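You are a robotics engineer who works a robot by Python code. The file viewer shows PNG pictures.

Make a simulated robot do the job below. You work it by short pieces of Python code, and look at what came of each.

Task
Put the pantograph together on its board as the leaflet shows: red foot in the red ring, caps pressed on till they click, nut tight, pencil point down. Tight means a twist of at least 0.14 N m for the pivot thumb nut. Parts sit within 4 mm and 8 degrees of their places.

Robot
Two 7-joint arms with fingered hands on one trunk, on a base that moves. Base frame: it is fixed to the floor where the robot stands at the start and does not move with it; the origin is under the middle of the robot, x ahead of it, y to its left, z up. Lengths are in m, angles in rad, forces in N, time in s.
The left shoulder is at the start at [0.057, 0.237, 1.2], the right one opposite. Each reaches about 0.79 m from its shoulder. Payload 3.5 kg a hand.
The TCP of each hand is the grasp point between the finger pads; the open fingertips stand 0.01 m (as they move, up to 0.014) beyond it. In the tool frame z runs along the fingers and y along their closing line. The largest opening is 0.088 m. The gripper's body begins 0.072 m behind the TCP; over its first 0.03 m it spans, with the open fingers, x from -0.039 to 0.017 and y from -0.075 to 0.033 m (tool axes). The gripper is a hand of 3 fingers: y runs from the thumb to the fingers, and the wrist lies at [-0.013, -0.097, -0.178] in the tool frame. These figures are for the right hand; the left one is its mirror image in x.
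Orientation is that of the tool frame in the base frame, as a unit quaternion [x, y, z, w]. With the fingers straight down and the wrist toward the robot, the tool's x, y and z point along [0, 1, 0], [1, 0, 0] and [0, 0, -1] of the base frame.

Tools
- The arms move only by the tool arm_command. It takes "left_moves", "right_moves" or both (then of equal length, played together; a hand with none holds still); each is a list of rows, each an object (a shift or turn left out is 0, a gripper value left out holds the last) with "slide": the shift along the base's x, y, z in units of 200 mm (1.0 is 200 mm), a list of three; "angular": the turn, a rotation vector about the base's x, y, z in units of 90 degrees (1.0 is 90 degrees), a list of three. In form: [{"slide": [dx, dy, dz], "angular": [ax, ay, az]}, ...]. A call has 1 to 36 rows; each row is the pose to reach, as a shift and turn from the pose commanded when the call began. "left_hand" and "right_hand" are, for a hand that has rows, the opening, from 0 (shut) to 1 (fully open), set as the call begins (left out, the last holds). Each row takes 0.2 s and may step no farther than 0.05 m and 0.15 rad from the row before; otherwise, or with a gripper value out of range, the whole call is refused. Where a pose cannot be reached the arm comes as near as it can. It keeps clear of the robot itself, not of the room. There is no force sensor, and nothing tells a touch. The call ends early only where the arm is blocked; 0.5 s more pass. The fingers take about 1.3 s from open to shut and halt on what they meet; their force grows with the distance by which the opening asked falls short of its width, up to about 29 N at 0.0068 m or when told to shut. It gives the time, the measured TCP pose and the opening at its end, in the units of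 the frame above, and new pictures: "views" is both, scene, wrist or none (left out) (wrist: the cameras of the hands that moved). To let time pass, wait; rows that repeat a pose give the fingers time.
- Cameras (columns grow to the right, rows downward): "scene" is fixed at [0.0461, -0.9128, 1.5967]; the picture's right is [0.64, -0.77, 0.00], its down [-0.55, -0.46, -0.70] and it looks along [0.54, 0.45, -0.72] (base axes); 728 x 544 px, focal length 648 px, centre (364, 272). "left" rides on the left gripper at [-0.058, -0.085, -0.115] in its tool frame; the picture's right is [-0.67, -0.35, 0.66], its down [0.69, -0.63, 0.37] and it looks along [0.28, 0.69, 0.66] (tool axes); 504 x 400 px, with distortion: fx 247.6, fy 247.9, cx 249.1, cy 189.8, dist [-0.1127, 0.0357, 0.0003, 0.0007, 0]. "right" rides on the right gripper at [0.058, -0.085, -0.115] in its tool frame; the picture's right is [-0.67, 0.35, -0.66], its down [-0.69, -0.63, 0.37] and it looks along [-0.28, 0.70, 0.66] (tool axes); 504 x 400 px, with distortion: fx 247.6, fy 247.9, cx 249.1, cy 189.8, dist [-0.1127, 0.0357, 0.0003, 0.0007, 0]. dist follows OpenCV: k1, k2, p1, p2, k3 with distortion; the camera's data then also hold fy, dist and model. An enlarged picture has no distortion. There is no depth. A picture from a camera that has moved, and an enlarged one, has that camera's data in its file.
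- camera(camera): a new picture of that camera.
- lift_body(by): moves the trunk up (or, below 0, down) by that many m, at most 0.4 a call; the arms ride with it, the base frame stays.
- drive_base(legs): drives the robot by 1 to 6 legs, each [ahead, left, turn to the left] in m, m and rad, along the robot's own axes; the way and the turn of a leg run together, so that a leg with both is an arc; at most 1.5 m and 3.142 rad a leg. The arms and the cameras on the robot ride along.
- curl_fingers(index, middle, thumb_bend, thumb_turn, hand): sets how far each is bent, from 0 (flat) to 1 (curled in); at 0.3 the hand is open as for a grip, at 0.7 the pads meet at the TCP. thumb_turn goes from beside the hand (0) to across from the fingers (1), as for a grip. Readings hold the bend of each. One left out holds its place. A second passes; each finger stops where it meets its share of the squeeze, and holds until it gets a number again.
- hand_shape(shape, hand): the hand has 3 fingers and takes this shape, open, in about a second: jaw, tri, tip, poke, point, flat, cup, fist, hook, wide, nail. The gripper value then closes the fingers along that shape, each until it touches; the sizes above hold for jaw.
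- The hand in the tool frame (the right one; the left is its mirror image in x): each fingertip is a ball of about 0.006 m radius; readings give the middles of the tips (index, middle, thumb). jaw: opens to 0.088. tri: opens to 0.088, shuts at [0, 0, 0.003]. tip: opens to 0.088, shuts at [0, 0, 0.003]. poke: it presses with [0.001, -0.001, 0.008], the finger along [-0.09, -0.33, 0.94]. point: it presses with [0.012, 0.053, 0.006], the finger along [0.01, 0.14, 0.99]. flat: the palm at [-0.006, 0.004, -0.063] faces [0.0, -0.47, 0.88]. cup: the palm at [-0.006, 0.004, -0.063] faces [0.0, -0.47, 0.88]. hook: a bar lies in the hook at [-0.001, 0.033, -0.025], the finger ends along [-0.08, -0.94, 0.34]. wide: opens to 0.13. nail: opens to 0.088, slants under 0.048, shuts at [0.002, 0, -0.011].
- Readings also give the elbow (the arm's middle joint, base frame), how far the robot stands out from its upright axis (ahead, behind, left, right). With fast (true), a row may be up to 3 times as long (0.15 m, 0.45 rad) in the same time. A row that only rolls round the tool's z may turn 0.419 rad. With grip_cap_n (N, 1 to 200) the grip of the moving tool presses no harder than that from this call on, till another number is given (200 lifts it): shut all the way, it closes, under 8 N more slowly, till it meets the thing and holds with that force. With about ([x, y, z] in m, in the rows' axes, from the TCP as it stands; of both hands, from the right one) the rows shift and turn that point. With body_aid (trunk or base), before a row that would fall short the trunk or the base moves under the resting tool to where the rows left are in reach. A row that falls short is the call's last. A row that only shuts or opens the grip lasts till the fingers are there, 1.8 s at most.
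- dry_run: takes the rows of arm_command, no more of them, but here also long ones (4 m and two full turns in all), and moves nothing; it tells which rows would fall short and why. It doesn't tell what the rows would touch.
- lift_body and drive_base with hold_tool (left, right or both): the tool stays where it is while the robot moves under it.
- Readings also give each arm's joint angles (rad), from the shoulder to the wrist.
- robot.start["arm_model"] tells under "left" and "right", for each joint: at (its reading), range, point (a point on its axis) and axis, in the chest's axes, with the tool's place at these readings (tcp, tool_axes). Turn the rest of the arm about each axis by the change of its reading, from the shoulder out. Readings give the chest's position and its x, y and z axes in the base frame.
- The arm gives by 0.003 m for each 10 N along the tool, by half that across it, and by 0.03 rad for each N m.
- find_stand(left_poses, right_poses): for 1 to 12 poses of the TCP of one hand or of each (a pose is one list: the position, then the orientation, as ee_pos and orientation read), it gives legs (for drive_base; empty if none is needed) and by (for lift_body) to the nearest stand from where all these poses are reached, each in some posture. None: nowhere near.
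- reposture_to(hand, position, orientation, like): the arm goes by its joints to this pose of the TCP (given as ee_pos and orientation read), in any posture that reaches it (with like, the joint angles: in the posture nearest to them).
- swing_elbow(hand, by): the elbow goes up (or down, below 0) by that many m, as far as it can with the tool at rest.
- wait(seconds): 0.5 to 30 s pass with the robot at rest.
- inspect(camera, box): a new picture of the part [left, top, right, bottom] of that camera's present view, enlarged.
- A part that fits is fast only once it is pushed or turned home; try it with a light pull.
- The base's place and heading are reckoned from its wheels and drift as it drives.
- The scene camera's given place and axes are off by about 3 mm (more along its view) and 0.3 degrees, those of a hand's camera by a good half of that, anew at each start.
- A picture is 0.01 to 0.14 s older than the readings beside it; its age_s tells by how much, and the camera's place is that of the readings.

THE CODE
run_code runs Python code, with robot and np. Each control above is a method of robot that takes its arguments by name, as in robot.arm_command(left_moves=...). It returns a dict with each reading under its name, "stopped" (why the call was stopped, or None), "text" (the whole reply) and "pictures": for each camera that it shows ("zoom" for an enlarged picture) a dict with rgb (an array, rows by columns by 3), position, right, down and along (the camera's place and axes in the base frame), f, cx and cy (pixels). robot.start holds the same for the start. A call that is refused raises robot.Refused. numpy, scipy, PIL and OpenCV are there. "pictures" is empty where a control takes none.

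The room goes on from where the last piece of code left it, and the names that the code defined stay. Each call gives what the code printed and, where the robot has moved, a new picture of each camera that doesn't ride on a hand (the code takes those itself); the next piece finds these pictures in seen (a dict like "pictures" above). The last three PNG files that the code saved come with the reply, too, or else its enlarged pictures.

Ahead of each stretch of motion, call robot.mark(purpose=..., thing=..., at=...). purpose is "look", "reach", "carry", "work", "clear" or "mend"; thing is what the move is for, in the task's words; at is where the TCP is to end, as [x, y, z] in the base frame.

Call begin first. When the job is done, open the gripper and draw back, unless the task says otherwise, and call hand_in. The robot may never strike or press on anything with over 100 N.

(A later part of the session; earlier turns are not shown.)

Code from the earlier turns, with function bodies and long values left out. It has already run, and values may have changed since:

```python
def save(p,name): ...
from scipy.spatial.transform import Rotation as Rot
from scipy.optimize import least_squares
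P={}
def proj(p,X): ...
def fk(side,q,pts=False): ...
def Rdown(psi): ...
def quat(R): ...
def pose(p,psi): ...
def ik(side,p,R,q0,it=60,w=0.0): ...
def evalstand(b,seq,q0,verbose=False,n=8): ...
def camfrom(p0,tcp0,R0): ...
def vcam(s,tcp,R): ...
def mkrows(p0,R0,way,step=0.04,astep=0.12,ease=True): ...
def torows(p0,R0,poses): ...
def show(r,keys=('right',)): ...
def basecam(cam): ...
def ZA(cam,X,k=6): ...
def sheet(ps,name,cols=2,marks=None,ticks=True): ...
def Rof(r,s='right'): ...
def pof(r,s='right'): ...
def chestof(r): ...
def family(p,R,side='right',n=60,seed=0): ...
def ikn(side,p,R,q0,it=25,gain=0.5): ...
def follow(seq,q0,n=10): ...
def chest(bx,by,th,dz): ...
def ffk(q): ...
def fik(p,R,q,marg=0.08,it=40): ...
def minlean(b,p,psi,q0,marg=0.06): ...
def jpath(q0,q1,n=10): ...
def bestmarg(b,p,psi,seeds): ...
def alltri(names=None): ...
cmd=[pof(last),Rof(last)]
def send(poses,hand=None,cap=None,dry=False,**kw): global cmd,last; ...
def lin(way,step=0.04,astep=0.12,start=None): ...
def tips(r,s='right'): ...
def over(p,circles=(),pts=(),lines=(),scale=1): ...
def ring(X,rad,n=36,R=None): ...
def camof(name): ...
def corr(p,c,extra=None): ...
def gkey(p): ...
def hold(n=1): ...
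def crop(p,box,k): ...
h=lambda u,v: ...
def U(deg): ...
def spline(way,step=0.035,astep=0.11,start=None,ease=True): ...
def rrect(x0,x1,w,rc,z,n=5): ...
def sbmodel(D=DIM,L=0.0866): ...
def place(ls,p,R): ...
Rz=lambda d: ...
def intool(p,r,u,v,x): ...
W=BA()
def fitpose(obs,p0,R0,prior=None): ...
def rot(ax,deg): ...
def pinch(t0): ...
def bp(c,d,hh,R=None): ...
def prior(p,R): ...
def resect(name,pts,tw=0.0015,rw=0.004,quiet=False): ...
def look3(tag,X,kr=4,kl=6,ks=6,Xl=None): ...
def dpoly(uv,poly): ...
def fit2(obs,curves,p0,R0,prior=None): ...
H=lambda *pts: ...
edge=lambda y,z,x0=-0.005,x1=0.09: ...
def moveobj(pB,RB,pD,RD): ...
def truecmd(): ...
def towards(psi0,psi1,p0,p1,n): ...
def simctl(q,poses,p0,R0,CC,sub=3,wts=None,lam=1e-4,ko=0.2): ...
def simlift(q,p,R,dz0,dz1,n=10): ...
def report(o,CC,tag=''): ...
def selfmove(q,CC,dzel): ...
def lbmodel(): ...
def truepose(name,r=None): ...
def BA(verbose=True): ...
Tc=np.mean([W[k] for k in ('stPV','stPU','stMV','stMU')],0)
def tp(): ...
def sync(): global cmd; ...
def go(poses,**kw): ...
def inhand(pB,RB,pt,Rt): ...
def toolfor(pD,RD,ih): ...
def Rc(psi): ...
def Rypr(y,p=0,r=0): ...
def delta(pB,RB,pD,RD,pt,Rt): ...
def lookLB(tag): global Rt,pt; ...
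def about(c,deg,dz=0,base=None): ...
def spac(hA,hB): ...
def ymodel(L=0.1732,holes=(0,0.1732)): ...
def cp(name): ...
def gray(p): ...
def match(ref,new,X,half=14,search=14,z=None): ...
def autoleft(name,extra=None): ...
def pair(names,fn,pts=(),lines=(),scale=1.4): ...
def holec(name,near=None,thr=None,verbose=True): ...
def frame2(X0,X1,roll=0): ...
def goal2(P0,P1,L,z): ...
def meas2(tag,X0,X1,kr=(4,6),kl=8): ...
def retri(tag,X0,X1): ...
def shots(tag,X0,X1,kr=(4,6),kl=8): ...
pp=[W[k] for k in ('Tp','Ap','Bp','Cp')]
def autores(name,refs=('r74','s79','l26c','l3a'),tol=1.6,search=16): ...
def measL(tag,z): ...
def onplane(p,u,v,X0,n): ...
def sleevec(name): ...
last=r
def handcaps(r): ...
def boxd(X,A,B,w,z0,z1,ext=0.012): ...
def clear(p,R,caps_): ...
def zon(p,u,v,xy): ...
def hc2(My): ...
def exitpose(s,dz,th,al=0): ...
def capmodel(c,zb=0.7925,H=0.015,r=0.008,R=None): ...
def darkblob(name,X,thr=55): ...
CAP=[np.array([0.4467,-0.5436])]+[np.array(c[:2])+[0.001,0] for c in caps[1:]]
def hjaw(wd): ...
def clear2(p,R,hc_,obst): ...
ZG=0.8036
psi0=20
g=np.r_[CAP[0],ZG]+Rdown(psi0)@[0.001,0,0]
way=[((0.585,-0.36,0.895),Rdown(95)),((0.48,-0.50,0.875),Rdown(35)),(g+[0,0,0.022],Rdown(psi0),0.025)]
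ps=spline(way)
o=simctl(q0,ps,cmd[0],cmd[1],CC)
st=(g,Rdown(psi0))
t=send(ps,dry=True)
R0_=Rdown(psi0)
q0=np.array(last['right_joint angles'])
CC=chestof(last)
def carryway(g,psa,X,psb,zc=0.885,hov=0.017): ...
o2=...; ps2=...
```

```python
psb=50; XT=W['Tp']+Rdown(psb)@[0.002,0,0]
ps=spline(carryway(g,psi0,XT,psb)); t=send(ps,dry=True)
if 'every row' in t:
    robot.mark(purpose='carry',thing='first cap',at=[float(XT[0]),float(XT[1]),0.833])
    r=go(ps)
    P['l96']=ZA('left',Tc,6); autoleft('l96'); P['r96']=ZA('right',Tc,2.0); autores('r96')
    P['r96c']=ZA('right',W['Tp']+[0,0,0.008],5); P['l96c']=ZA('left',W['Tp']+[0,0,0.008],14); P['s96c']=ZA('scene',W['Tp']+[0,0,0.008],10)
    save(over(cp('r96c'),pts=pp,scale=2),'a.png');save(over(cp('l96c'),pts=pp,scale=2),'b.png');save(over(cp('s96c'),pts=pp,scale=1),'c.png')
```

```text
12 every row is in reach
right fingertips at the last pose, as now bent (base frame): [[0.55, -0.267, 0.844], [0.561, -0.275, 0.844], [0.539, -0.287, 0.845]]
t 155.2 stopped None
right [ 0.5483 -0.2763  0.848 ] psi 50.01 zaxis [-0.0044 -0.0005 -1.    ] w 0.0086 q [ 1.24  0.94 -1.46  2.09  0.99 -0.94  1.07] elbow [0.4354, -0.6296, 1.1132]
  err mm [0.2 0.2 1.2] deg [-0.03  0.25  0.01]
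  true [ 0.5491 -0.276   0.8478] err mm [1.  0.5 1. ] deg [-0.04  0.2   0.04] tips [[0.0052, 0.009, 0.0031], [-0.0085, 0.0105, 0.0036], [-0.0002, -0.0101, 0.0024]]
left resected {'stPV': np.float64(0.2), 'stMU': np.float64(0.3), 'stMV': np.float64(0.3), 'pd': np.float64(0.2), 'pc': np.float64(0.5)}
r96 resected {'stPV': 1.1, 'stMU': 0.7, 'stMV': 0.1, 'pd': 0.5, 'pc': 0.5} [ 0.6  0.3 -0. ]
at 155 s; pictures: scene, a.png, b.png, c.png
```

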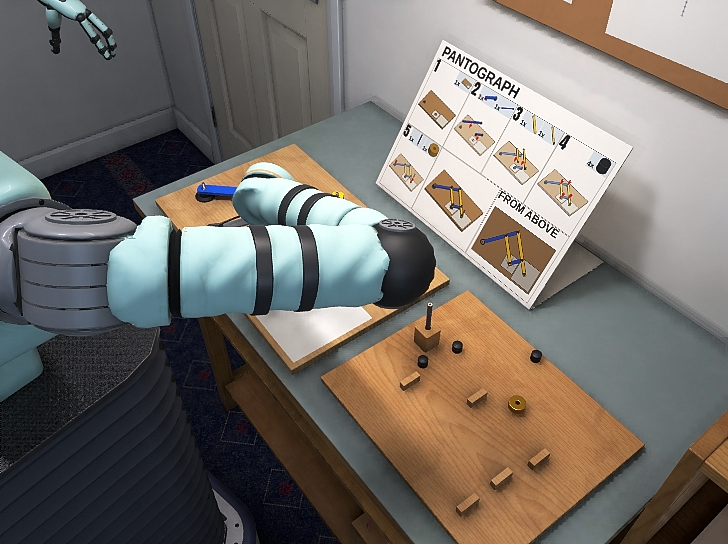

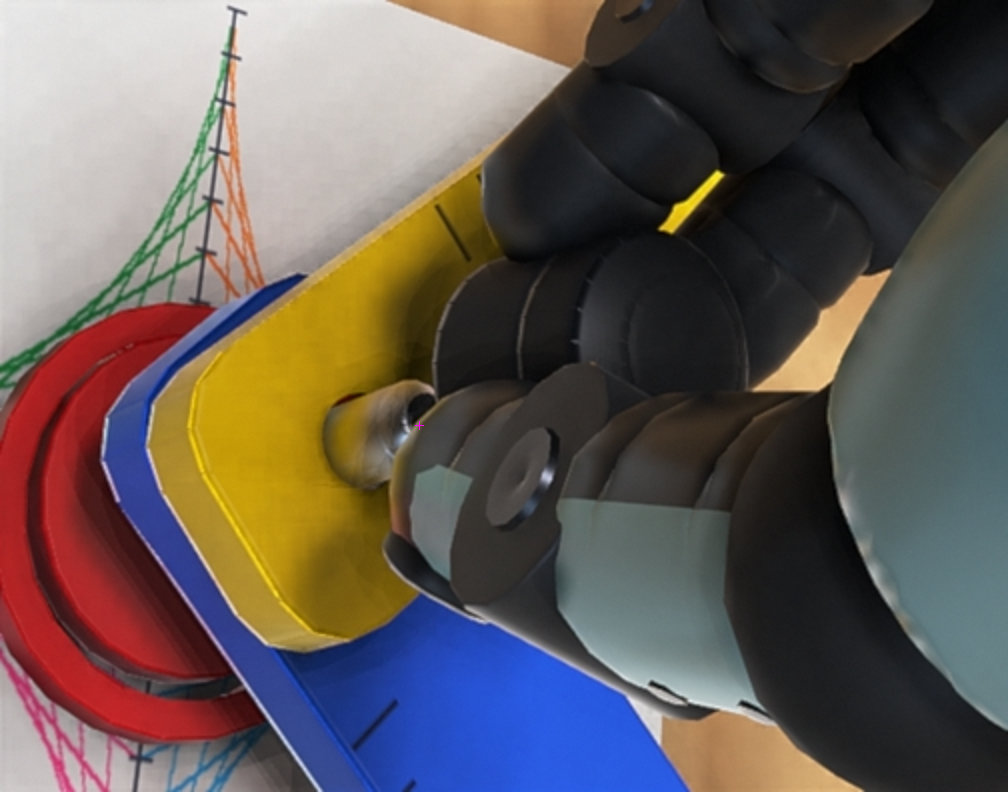

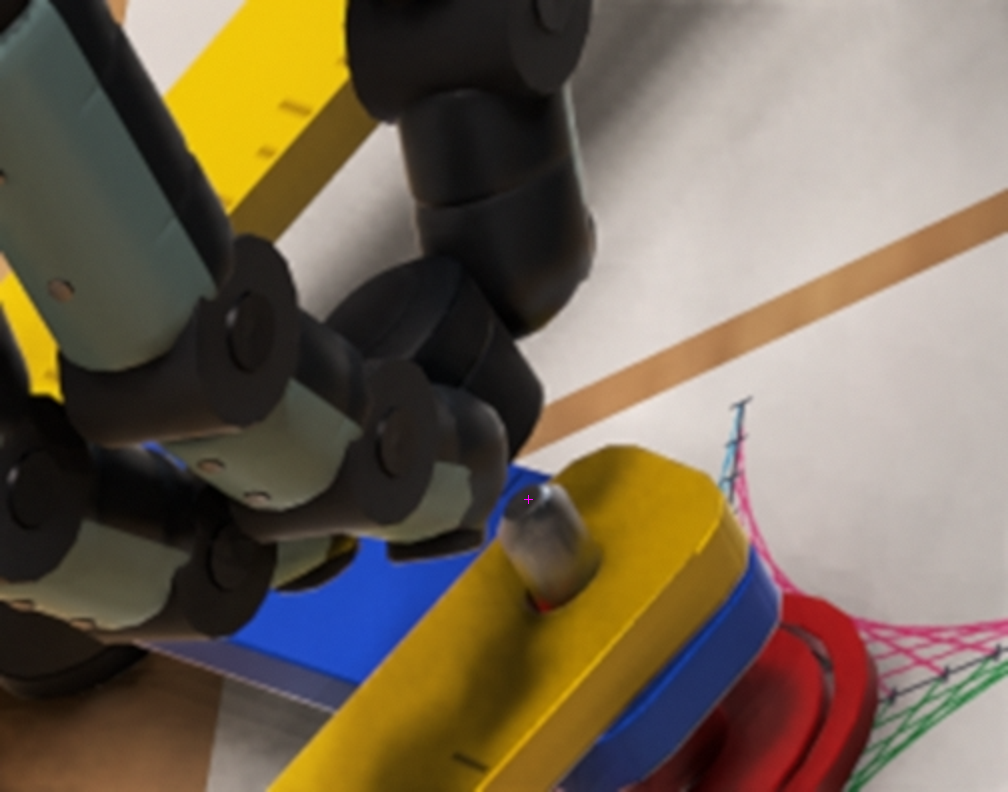

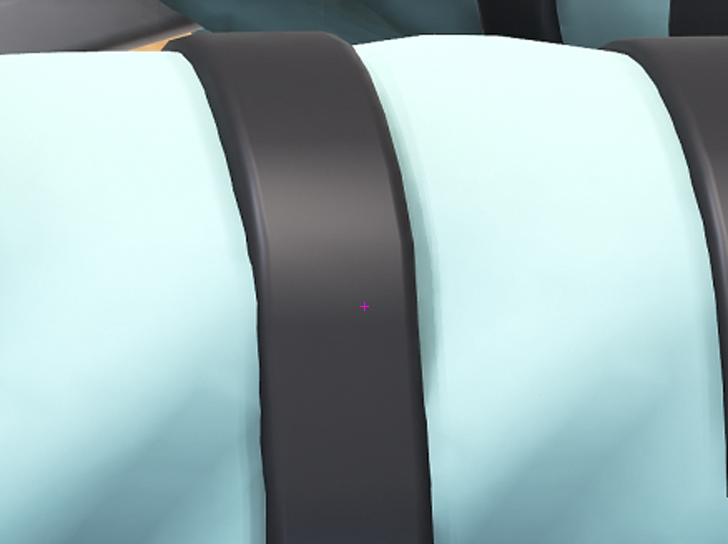

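```python
def bright(p,g=0.5): return dict(p,rgb=(255*(p['rgb']/255.)**g).astype(np.uint8))
p=cp('r94'); cur=[H((369,430),(380,375),(400,505)),H((430,400),(440,355),(445,470),(480,512)),H((472,410),(478,335),(500,480),(620,420),(600,345),(600,485),(530,307),(555,508))]
def f(x):
    rs=[ring((x[0],x[1],0.7925),x[2]-0.0003,72),ring((x[0],x[1],0.7925+x[3]),x[2],72),ring((x[0],x[1],0.7925+x[4]),x[2]-0.0002,72)]
    return [dpoly(np.array(uv),proj(p,r_)) for r_,pts in zip(rs,cur) for uv in pts]
s=least_squares(f,[*CAP[0],0.008,0.007,0.013],x_scale=1e-3); print(s.x,s.fun.round(1))
rc,zg,zt=s.x[2:]
CM=[ring((0,0,0),rc-0.0003,72),ring((0,0,zg),rc,72),ring((0,0,zt),rc-0.0002,72)]
pt,Rt=truepose('r96')
pC,RC=fit2([],[('r96c',CM[0],H((433,365),(443,310),(470,272))),('r96c',CM[1],H((518,360),(523,310),(545,268))),('r96c',CM[2],H((579,350),(587,290),(610,252),(690,243),(730,290),(747,370))),
   ('l96c',CM[0],H((542,400),(530,435),(515,457))),('l96c',CM[1],H((490,335),(478,365),(465,385))),('l96c',CM[2],H((455,262),(420,257),(380,275),(340,308),(460,285),(440,325),(418,352)))],pt+[0,0,-0.011],np.eye(3))
Lq=place(CM,pC,RC); print('tilt',np.degrees(RC[:2,2]),'bottom off pin mm',(pC-W['Tp'])*1000,'in tool',Rt.T@(pC-pt),Rt.T@RC[:,2])
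save(over(bright(cp('r96c')),lines=Lq,scale=2),'a.png');save(over(bright(cp('l96c')),lines=Lq,scale=2),'b.png')
```

```text
[ 0.4474 -0.5444  0.0082  0.0082  0.0129] [ 0.2  1.8 -1.3 -1.2 -0.9  0.3  1.8 -1.9  0.8  0.9 -1.   1.5 -1.1 -0.8  0.6]
res [ 0.2  0.9  1.3  0.8  0.6 -0.8 -1.9 -2.  -2.4  0.2  1.3  0.7 -0.1  0.7  0.6  1.1  2.1  2.3  0.3 -0.   1.2  1.4  1.7  0.6 -0.3]
pose [ 0.5518 -0.2766  0.838 ] yaw,pitch,roll [6.76 5.5  6.93]
tilt [ 6.2305 -6.2216] bottom off pin mm [2.1699 1.2224 8.191 ] in tool [-0.0015  0.0014  0.0102] [-0.1524 -0.0161 -0.9882]
at 155 s; pictures: a.png, b.png
```

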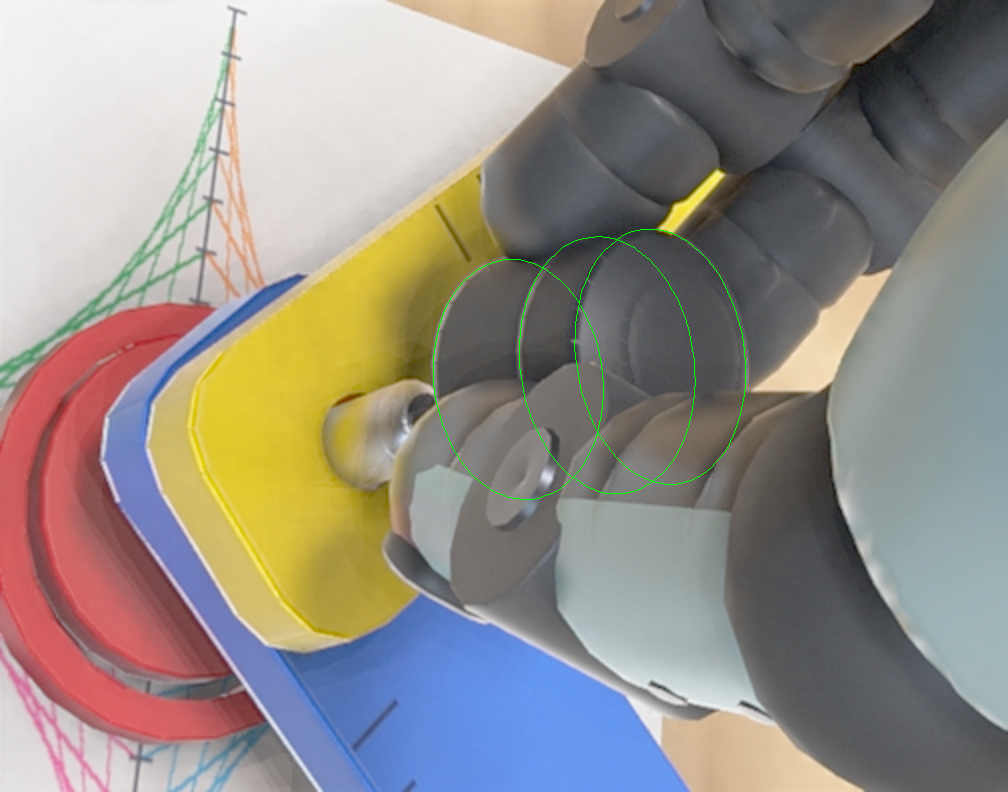

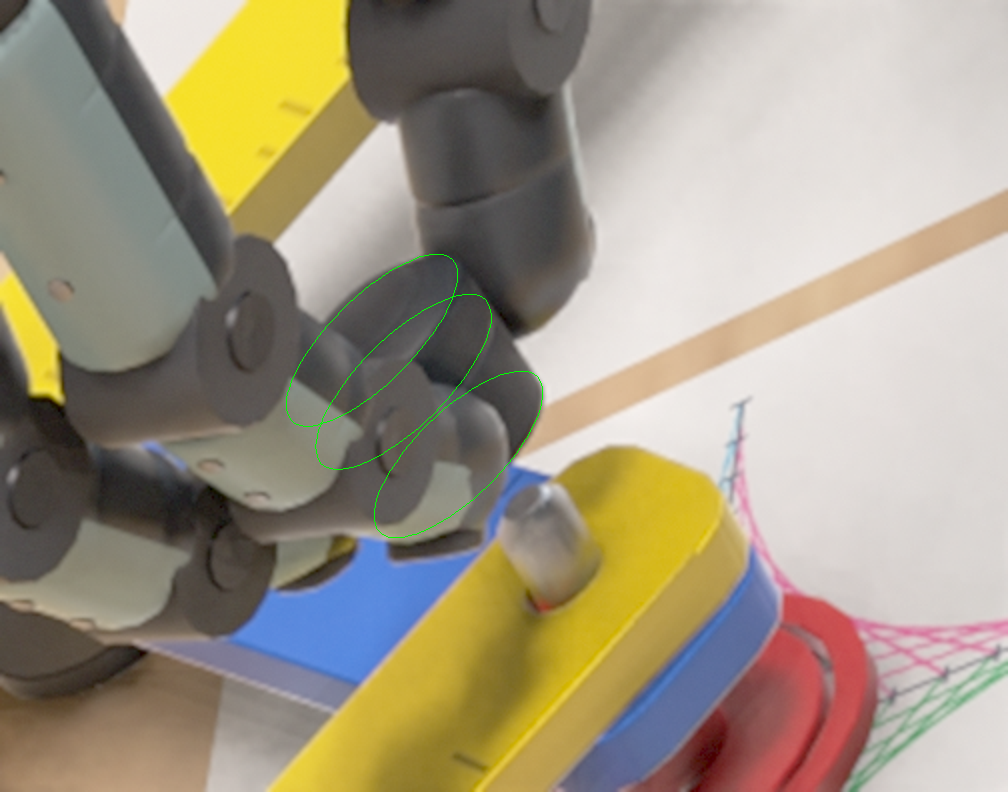

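```python
def upright(pC,RC,X,pt,Rt,frac=0.85):
    a=RC[:,2]; rv=np.cross(a,[0,0,1.]); rv=rv/np.linalg.norm(rv)*np.arccos(a[2])*frac; D=Rot.from_rotvec(rv).as_matrix()
    return delta(pC,RC,X,D@RC,pt,Rt)
pn,Rn=upright(pC,RC,W['Tp']+[0,0,0.0025],pt,Rt); print(pn-cmd[0])
r=go(lin([(pn,Rn)],astep=0.05))
def capshots(tag,X,kl=14,scene=False):
    P['l'+tag]=ZA('left',Tc,6); autoleft('l'+tag); P['r'+tag]=ZA('right',Tc,2.0); autores('r'+tag)
    pt,Rt=truepose('r'+tag)
    P['r'+tag+'c']=ZA('right',pt+Rt@[0,0,0.008],5); P['l'+tag+'c']=ZA('left',X+[0,0,0.004],kl)
    if scene: P['s'+tag+'c']=ZA('scene',X+[0,0,0.004],14)
    return pt,Rt
def capshow(tag,pC,RC,X,scene=False):
    Lq=place(CM,pC,RC)
    save(over(bright(cp('r'+tag+'c')),lines=Lq,pts=[X],scale=2),'a.png');save(over(bright(cp('l'+tag+'c')),lines=Lq,pts=[X],scale=2),'b.png')
    if scene: save(over(bright(cp('s'+tag+'c')),lines=Lq,pts=[X],scale=1),'c.png')
ihc=inhand(pC,RC,pt,Rt)
pt,Rt=capshots('97',W['Tp']); pC,RC=pt+Rt@ihc[0],Rt@ihc[1]; print('pred off',(pC-W['Tp'])*1000); capshow('97',pC,RC,W['Tp'])
```

```text
[-0.0031 -0.0003 -0.006 ]
t 156.1 stopped None
right [ 0.5446 -0.2767  0.841 ] psi 49.99 zaxis [ 0.0871 -0.0933 -0.9918] w 0.0085 q [ 1.24  0.9  -1.49  2.13  0.89 -1.11  1.19] elbow [0.4396, -0.6149, 1.1065]
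  err mm [-0.4  0.1  0.2] deg [-0.05  0.31  0.03]
  true [ 0.545  -0.2763  0.8407] err mm [ 0.   0.5 -0.1] deg [0.08 0.35 0.02] tips [[0.0052, 0.009, 0.0031], [-0.0091, 0.0095, 0.0024], [-0.0002, -0.0101, 0.0024]]
in hand: origin [-0.0015  0.0014  0.0102] x axis [-0.6816  0.7257  0.0933] z axis [-0.1524 -0.0161 -0.9882]
left resected {'stPV': np.float64(0.3), 'stMU': np.float64(0.2), 'stMV': np.float64(0.3), 'pd': np.float64(0.3), 'pc': np.float64(0.2)}
r97 resected {'stPV': 0.7, 'stMU': 1.4, 'stMV': 0.4, 'pd': 0.1, 'pc': 0.7} [ 0.9  0.4 -0.4]
pred off [-1.0074 -0.2659  1.9437]
at 156 s; pictures: scene, a.png, b.png
```

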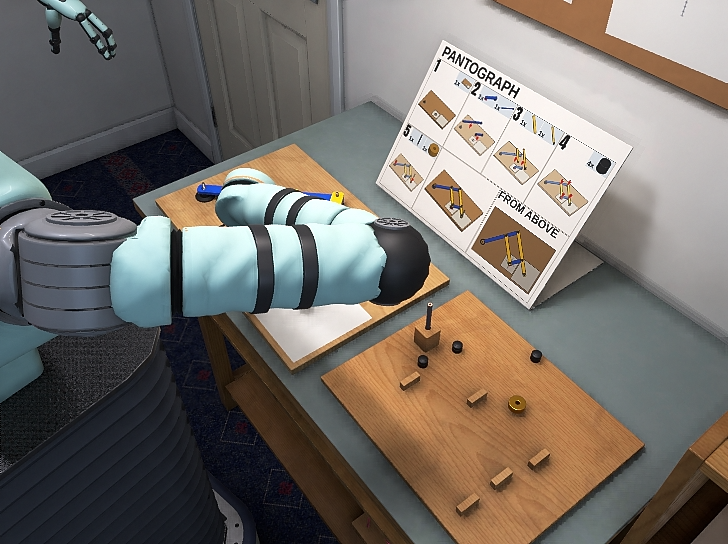

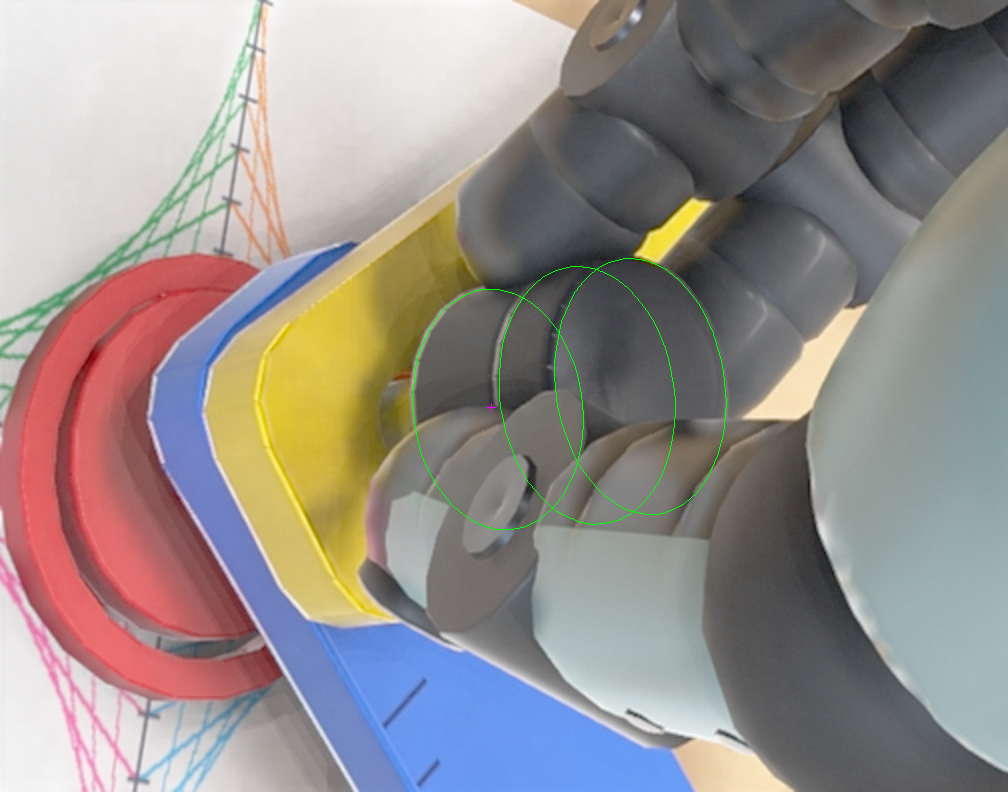

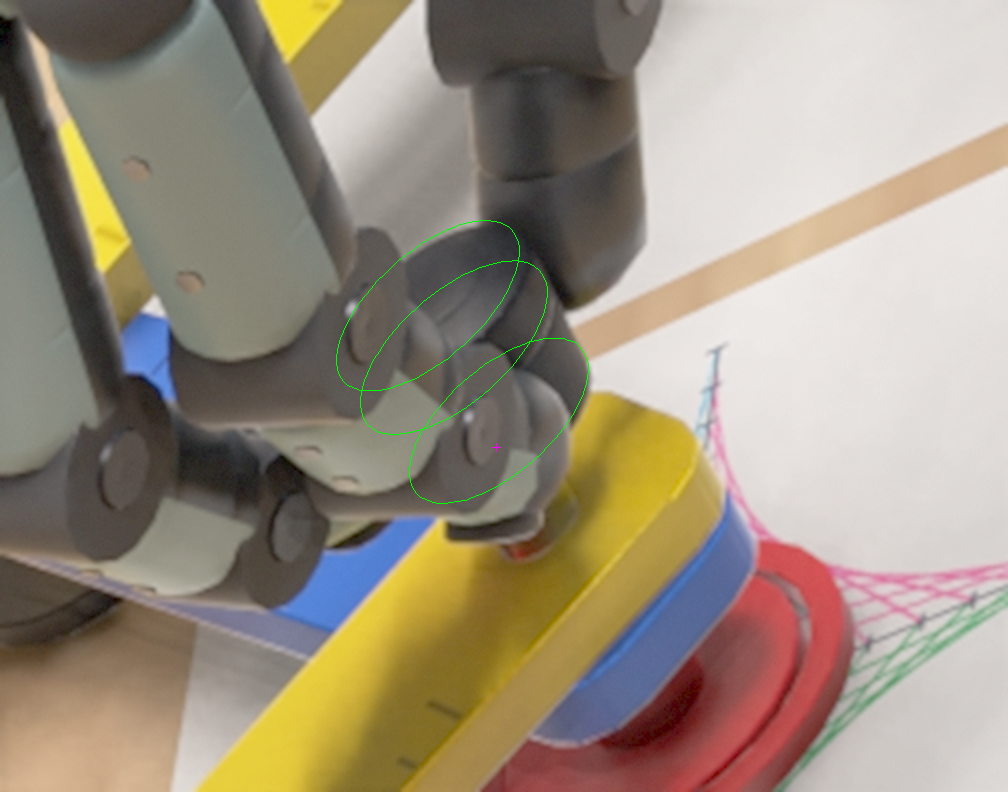

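```python
c0=cmd[0].copy(); sh=np.array([0.0009,0.0001,0])
r=go([(c0+sh+[0,0,-0.001],cmd[1]),(c0+sh+[0,0,-0.004],cmd[1]),(c0+sh+[0,0,-0.007],cmd[1])])
pt,Rt=capshots('98',W['Tp']); pC,RC=pt+Rt@ihc[0],Rt@ihc[1]; print('pred off',(pC-W['Tp'])*1000); capshow('98',pC,RC,W['Tp'])
```

```text
t 157.0 stopped None
right [ 0.5445 -0.2783  0.8338] psi 49.99 zaxis [ 0.0853 -0.0926 -0.992 ] w 0.01 q [ 1.22  0.89 -1.49  2.12  0.87 -1.1   1.18] elbow [0.4407, -0.6165, 1.1007]
  err mm [-1.4 -1.6 -0. ] deg [-0.01  0.42  0.02]
  true [ 0.5464 -0.278   0.8337] err mm [ 0.5 -1.3 -0.2] deg [-0.01  0.34  0.1 ] tips [[0.0052, 0.009, 0.0031], [-0.0091, 0.0095, 0.0024], [0.0015, -0.0112, 0.0014]]
left resected {'stPV': np.float64(0.3), 'pd': np.float64(0.3), 'pc': np.float64(0.1)}
r98 resected {'stPV': 1.0, 'stMU': 1.1, 'stMV': 0.4, 'pc': 0.2} [-0.2 -0.6 -0.3]
pred off [-0.8006 -0.4824 -5.9152]
at 157 s; pictures: scene, a.png, b.png
```

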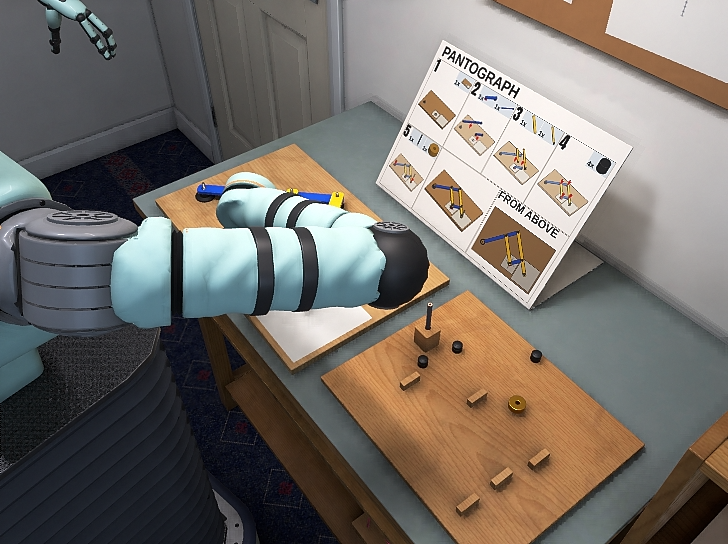

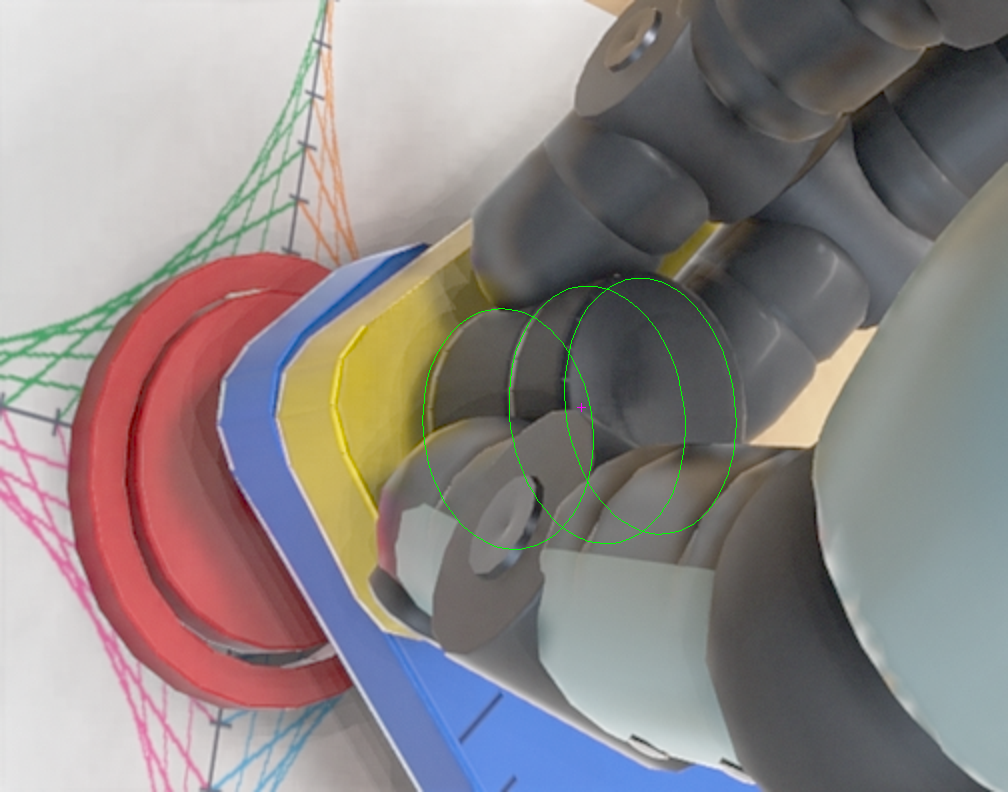

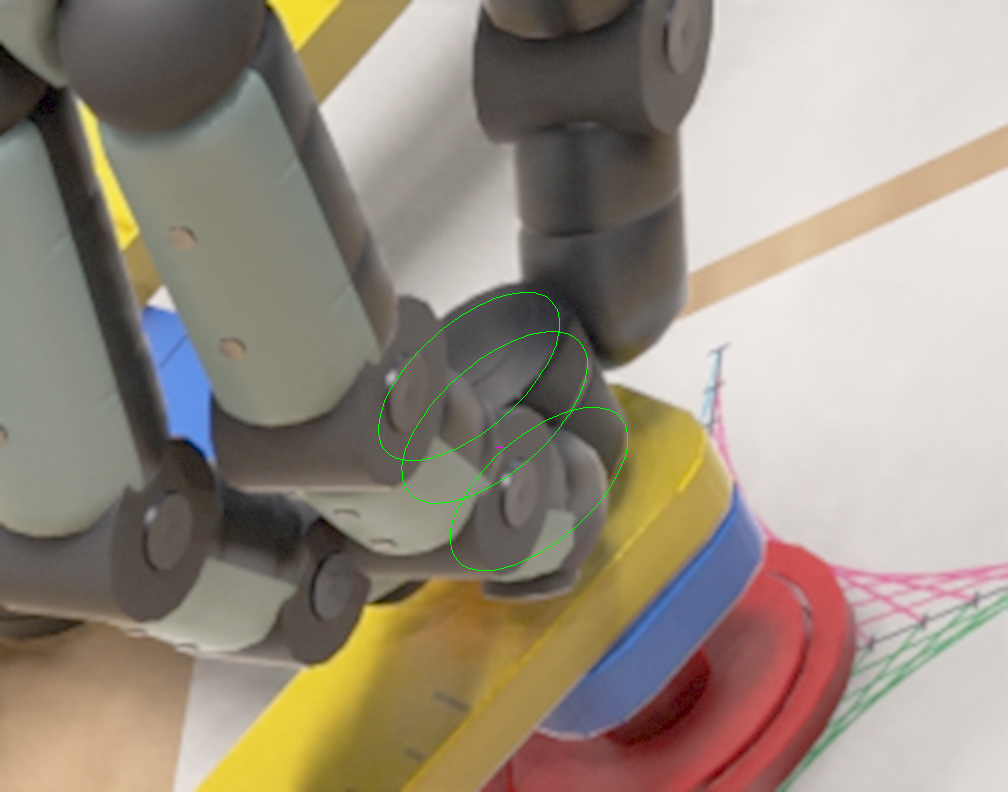

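```python
robot.mark(purpose='work',thing='first cap',at=[float(cmd[0][0]),float(cmd[0][1]),0.830])
c0=cmd[0].copy()
r=go([(c0,cmd[1]),(c0+[0.0003,0.0002,-0.0025],cmd[1]),(c0+[0.0003,0.0002,-0.005],cmd[1])],hand=0.0,cap=18)
pt,Rt=capshots('99',W['Tp']); pC,RC=np.r_[W['Tp'][:2],0.8217],np.eye(3); print('pred off',(pt+Rt@ihc[0]-W['Tp'])*1000); capshow('99',pC,RC,W['Tp'])
```

```text
t 158.1 stopped None
right [ 0.5446 -0.277   0.8303] psi 49.99 zaxis [ 0.0939 -0.0978 -0.9908] w 0.0081 q [ 1.22  0.88 -1.49  2.11  0.86 -1.1   1.18] elbow [0.4394, -0.6131, 1.0955]
  err mm [-1.6 -0.5  1.5] deg [-0.32 -0.08  0.03]
  true [ 0.5459 -0.278   0.8311] err mm [-0.3 -1.5  2.2] deg [-0.33 -0.12 -0.06] tips [[0.0061, 0.0079, 0.003], [-0.0095, 0.0109, 0.0033], [0.0012, -0.0103, 0.0018]]
left resected {'stPV': np.float64(0.4), 'pd': np.float64(0.4), 'pc': np.float64(0.6)}
r99 resected {'stPV': 0.7, 'stMU': 1.2, 'stMV': 0.7, 'pc': 0.6} [ 0.3 -0.6  0.5]
pred off [-0.147  -0.4732 -8.474 ]
at 158 s; pictures: scene, a.png, b.png
```

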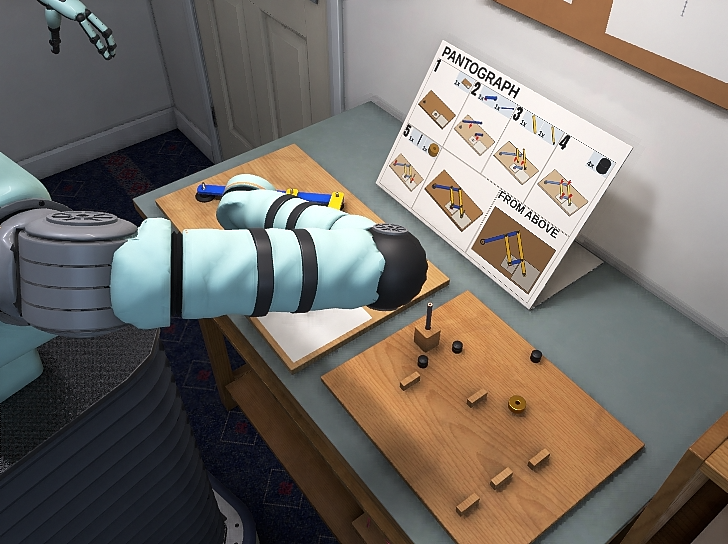

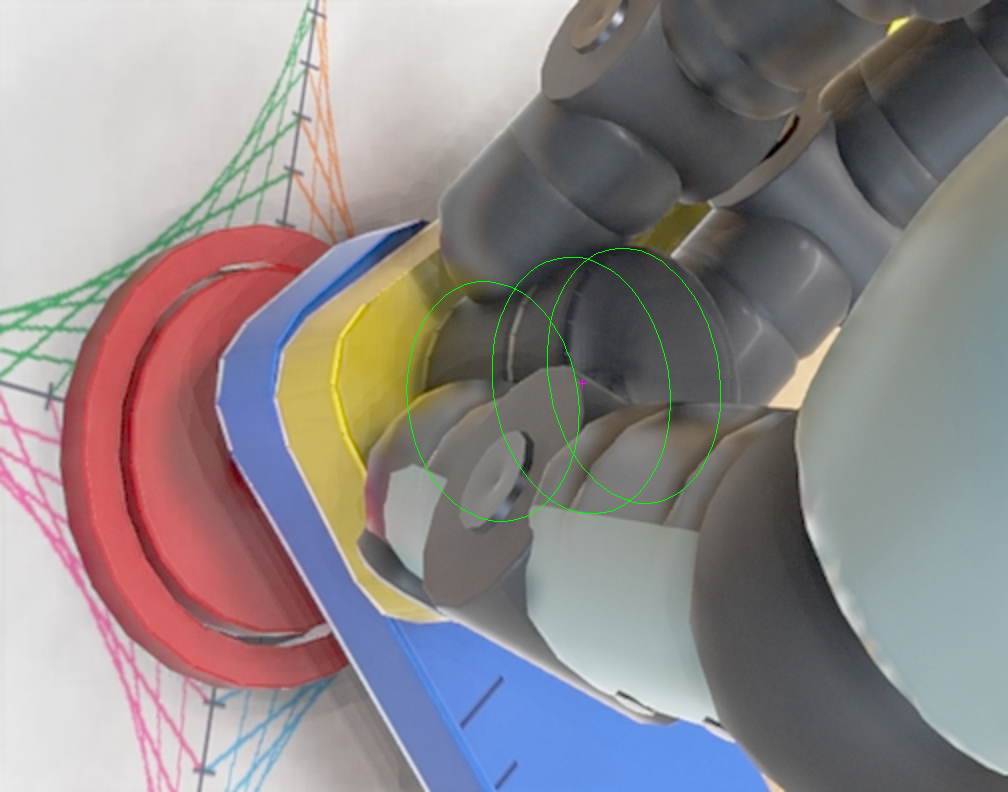

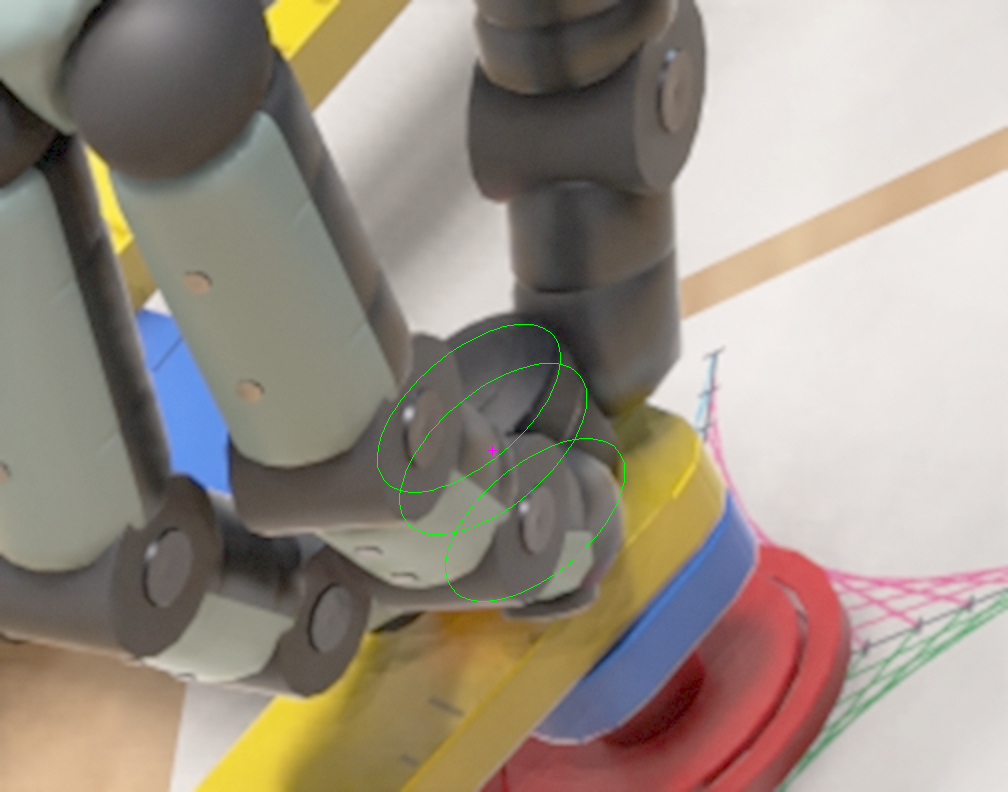

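```python
c0=cmd[0].copy()
r=go([(c0+[0,0,0.003],cmd[1]),(c0+[0,0,0.0058],cmd[1])],hand=0.0,cap=7)
pt,Rt=capshots('100',W['Tp']); pC,RC=np.r_[W['Tp'][:2],0.8217],np.eye(3); print('pred off',(pt+Rt@ihc[0]-W['Tp'])*1000); capshow('100',pC,RC,W['Tp'])
```

```text
t 159.0 stopped None
right [ 0.547  -0.2783  0.8356] psi 49.98 zaxis [ 0.0932 -0.0997 -0.9906] w 0.0074 q [ 1.23  0.89 -1.49  2.12  0.87 -1.11  1.18] elbow [0.4414, -0.6174, 1.1015]
  err mm [ 0.8 -1.8  1. ] deg [-0.42 -0.04  0.03]
  true [ 0.5465 -0.2769  0.8348] err mm [ 0.3 -0.4  0.1] deg [-0.39 -0.02 -0.05] tips [[0.0051, 0.0089, 0.0039], [-0.0095, 0.0109, 0.0033], [-0.0001, -0.0101, 0.003]]
left resected {'stPV': np.float64(0.6), 'stMU': np.float64(0.2), 'stMV': np.float64(0.4), 'pd': np.float64(0.2), 'pc': np.float64(0.6)}
r100 resected {'stPV': 0.6, 'stMU': 1.1, 'stMV': 0.1, 'pd': 0.1, 'pc': 0.6} [0.6 0.1 0. ]
pred off [ 0.4431 -0.3672 -4.4849]
at 159 s; pictures: scene, a.png, b.png
```

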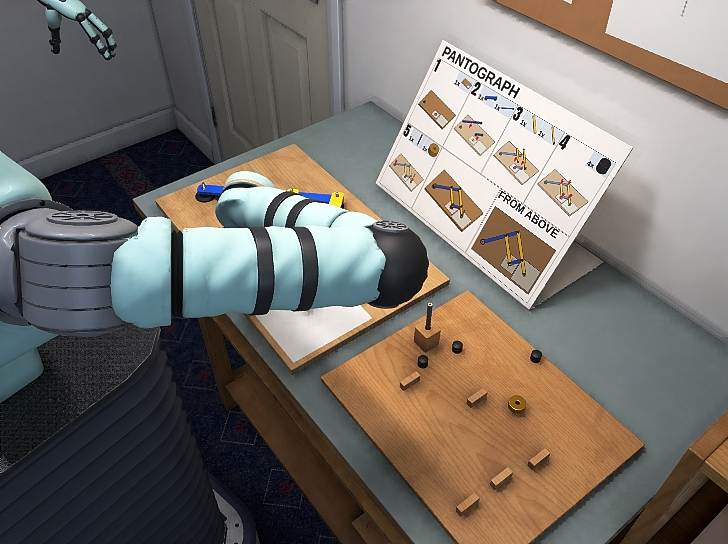

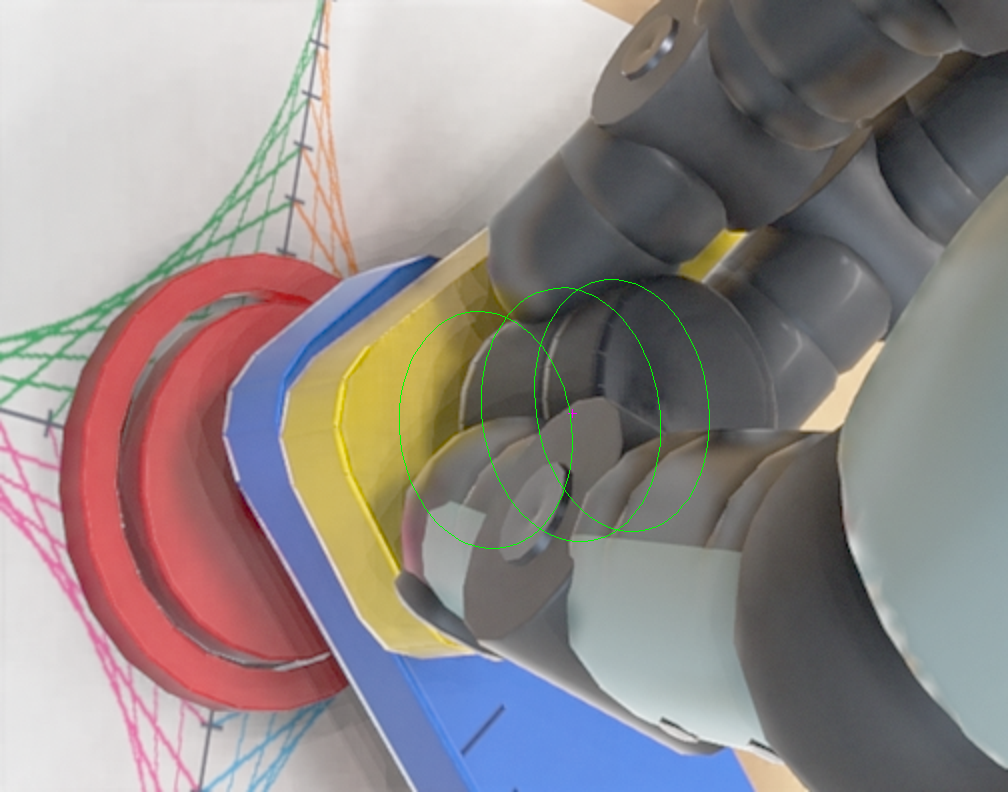

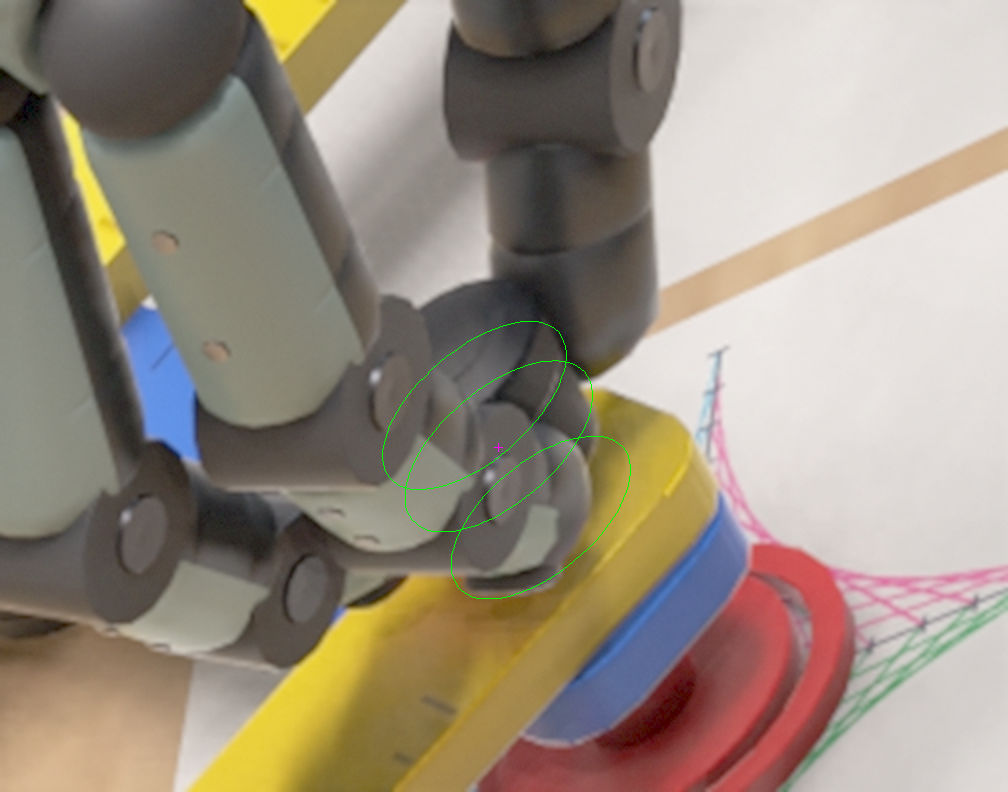

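```python
robot.mark(purpose='mend',thing='first cap',at=[float(W['Tp'][0]),float(W['Tp'][1]),0.836])
c0=cmd[0].copy()
r=go([(c0+[0,0,0.0045],cmd[1]),(c0+[0,0,0.0005],cmd[1]),(c0+[-0.0003,0,-0.002],cmd[1])])
pt,Rt=capshots('101',W['Tp']); pC,RC=np.r_[W['Tp'][:2],0.824],np.eye(3); print('pred off',(pt+Rt@ihc[0]-W['Tp'])*1000); capshow('101',pC,RC,W['Tp'])
```

```text
t 160.0 stopped None
right [ 0.5455 -0.2781  0.8344] psi 49.98 zaxis [ 0.0932 -0.0997 -0.9906] w 0.0083 q [ 1.22  0.89 -1.49  2.12  0.87 -1.11  1.18] elbow [0.4386, -0.6146, 1.0988]
  err mm [-0.4 -1.6  1.8] deg [-0.42 -0.04  0.03]
  true [ 0.5472 -0.2784  0.8349] err mm [ 1.3 -1.9  2.2] deg [-0.45  0.01  0.05] tips [[0.0051, 0.0093, 0.0026], [-0.0095, 0.0109, 0.0033], [-0.0001, -0.0101, 0.003]]
left resected {'stPV': np.float64(0.4), 'pd': np.float64(0.6), 'pc': np.float64(0.5)}
r101 resected {'stPV': 0.7, 'stMU': 1.1, 'stMV': 0.6, 'pc': 0.6} [-1.  -0.7  0. ]
pred off [-0.438  -0.8317 -5.6976]
at 160 s; pictures: scene, a.png, b.png
```

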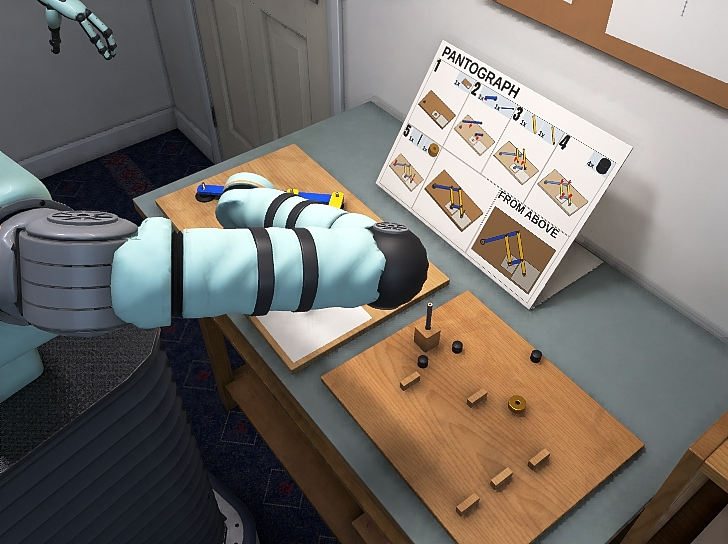

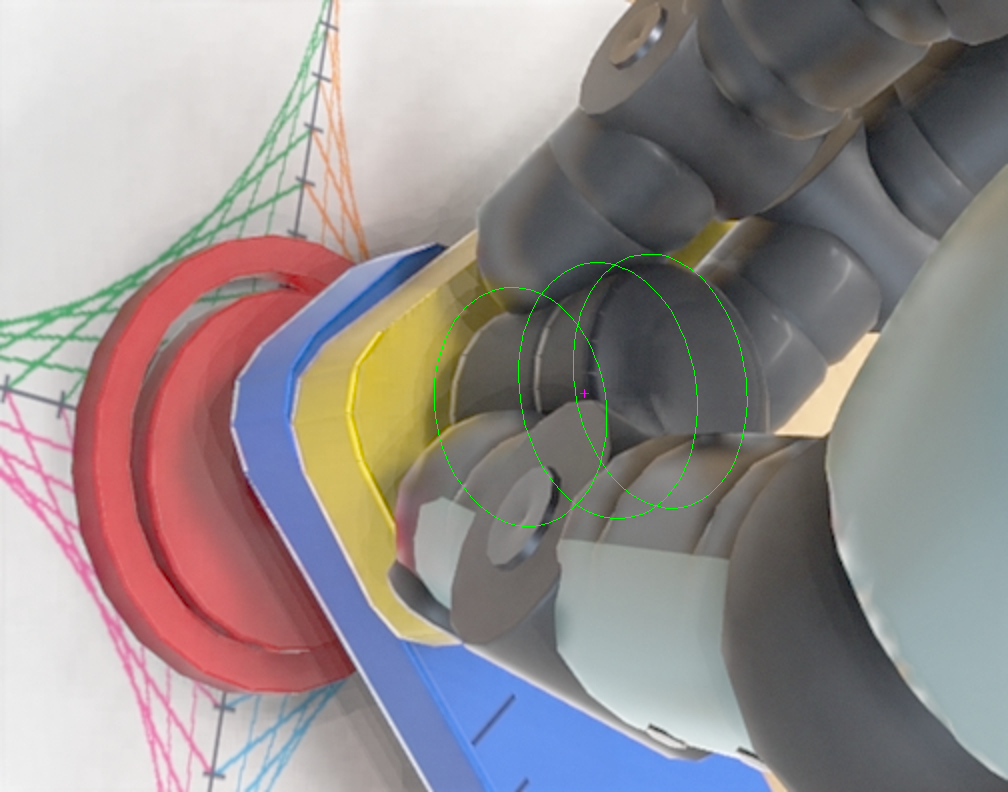

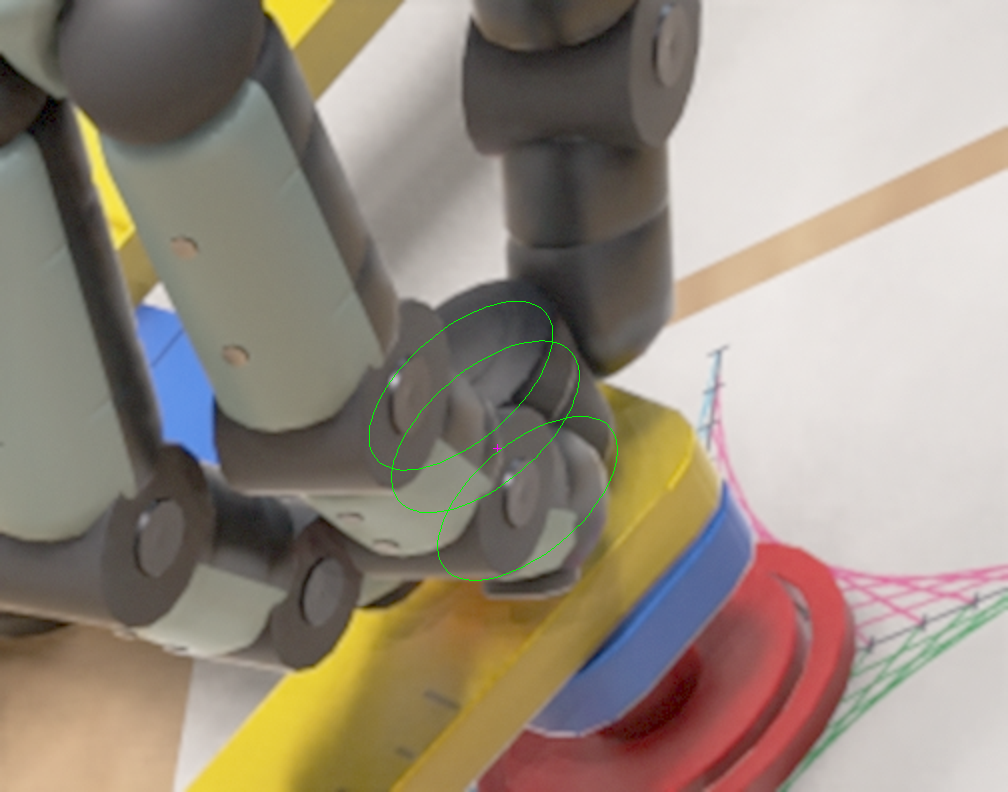

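```python
Rv=Rdown(50); pg=np.array([0.5495,-0.2782,0.8368])-Rv@[-0.002,0.001,0]+[0.0003,0.0007,0]
r=go(hold(1)+lin([(pg,Rv)],astep=0.07),hand=0.25)
pt,Rt=capshots('102',W['Tp']); pC,RC=np.r_[W['Tp'][:2],0.8247],np.eye(3); print(pt,Rt.T@(pC-pt)); capshow('102',pC,RC,W['Tp'])
```

```text
t 161.9 stopped None
right [ 0.5472 -0.277   0.837 ] psi 50.02 zaxis [-0.0077 -0.0036 -1.    ] w 0.021 q [ 1.22  0.93 -1.48  2.08  0.96 -0.93  1.08] elbow [0.4349, -0.6252, 1.106]
  err mm [-0.4 -0.   0.2] deg [-0.21  0.44  0.01]
  true [ 0.548  -0.276   0.8372] err mm [0.4 1.  0.4] deg [-0.22  0.27 -0.04] tips [[0.0047, 0.0159, 0.0037], [-0.0098, 0.0169, 0.0041], [0.0001, -0.017, 0.0018]]
left resected {'stPV': np.float64(0.4), 'stMU': np.float64(0.4), 'stMV': np.float64(0.2), 'pd': np.float64(0.3), 'pc': np.float64(0.2)}
r102 resected {'stPV': 0.4, 'stMU': 0.5, 'stMV': 0.5, 'pd': 0.3, 'pc': 0.9} [-0.1  0.6 -0.4]
[ 0.5476 -0.2767  0.8372] [-0.0023  0.0005  0.0124]
at 162 s; pictures: scene, a.png, b.png
```

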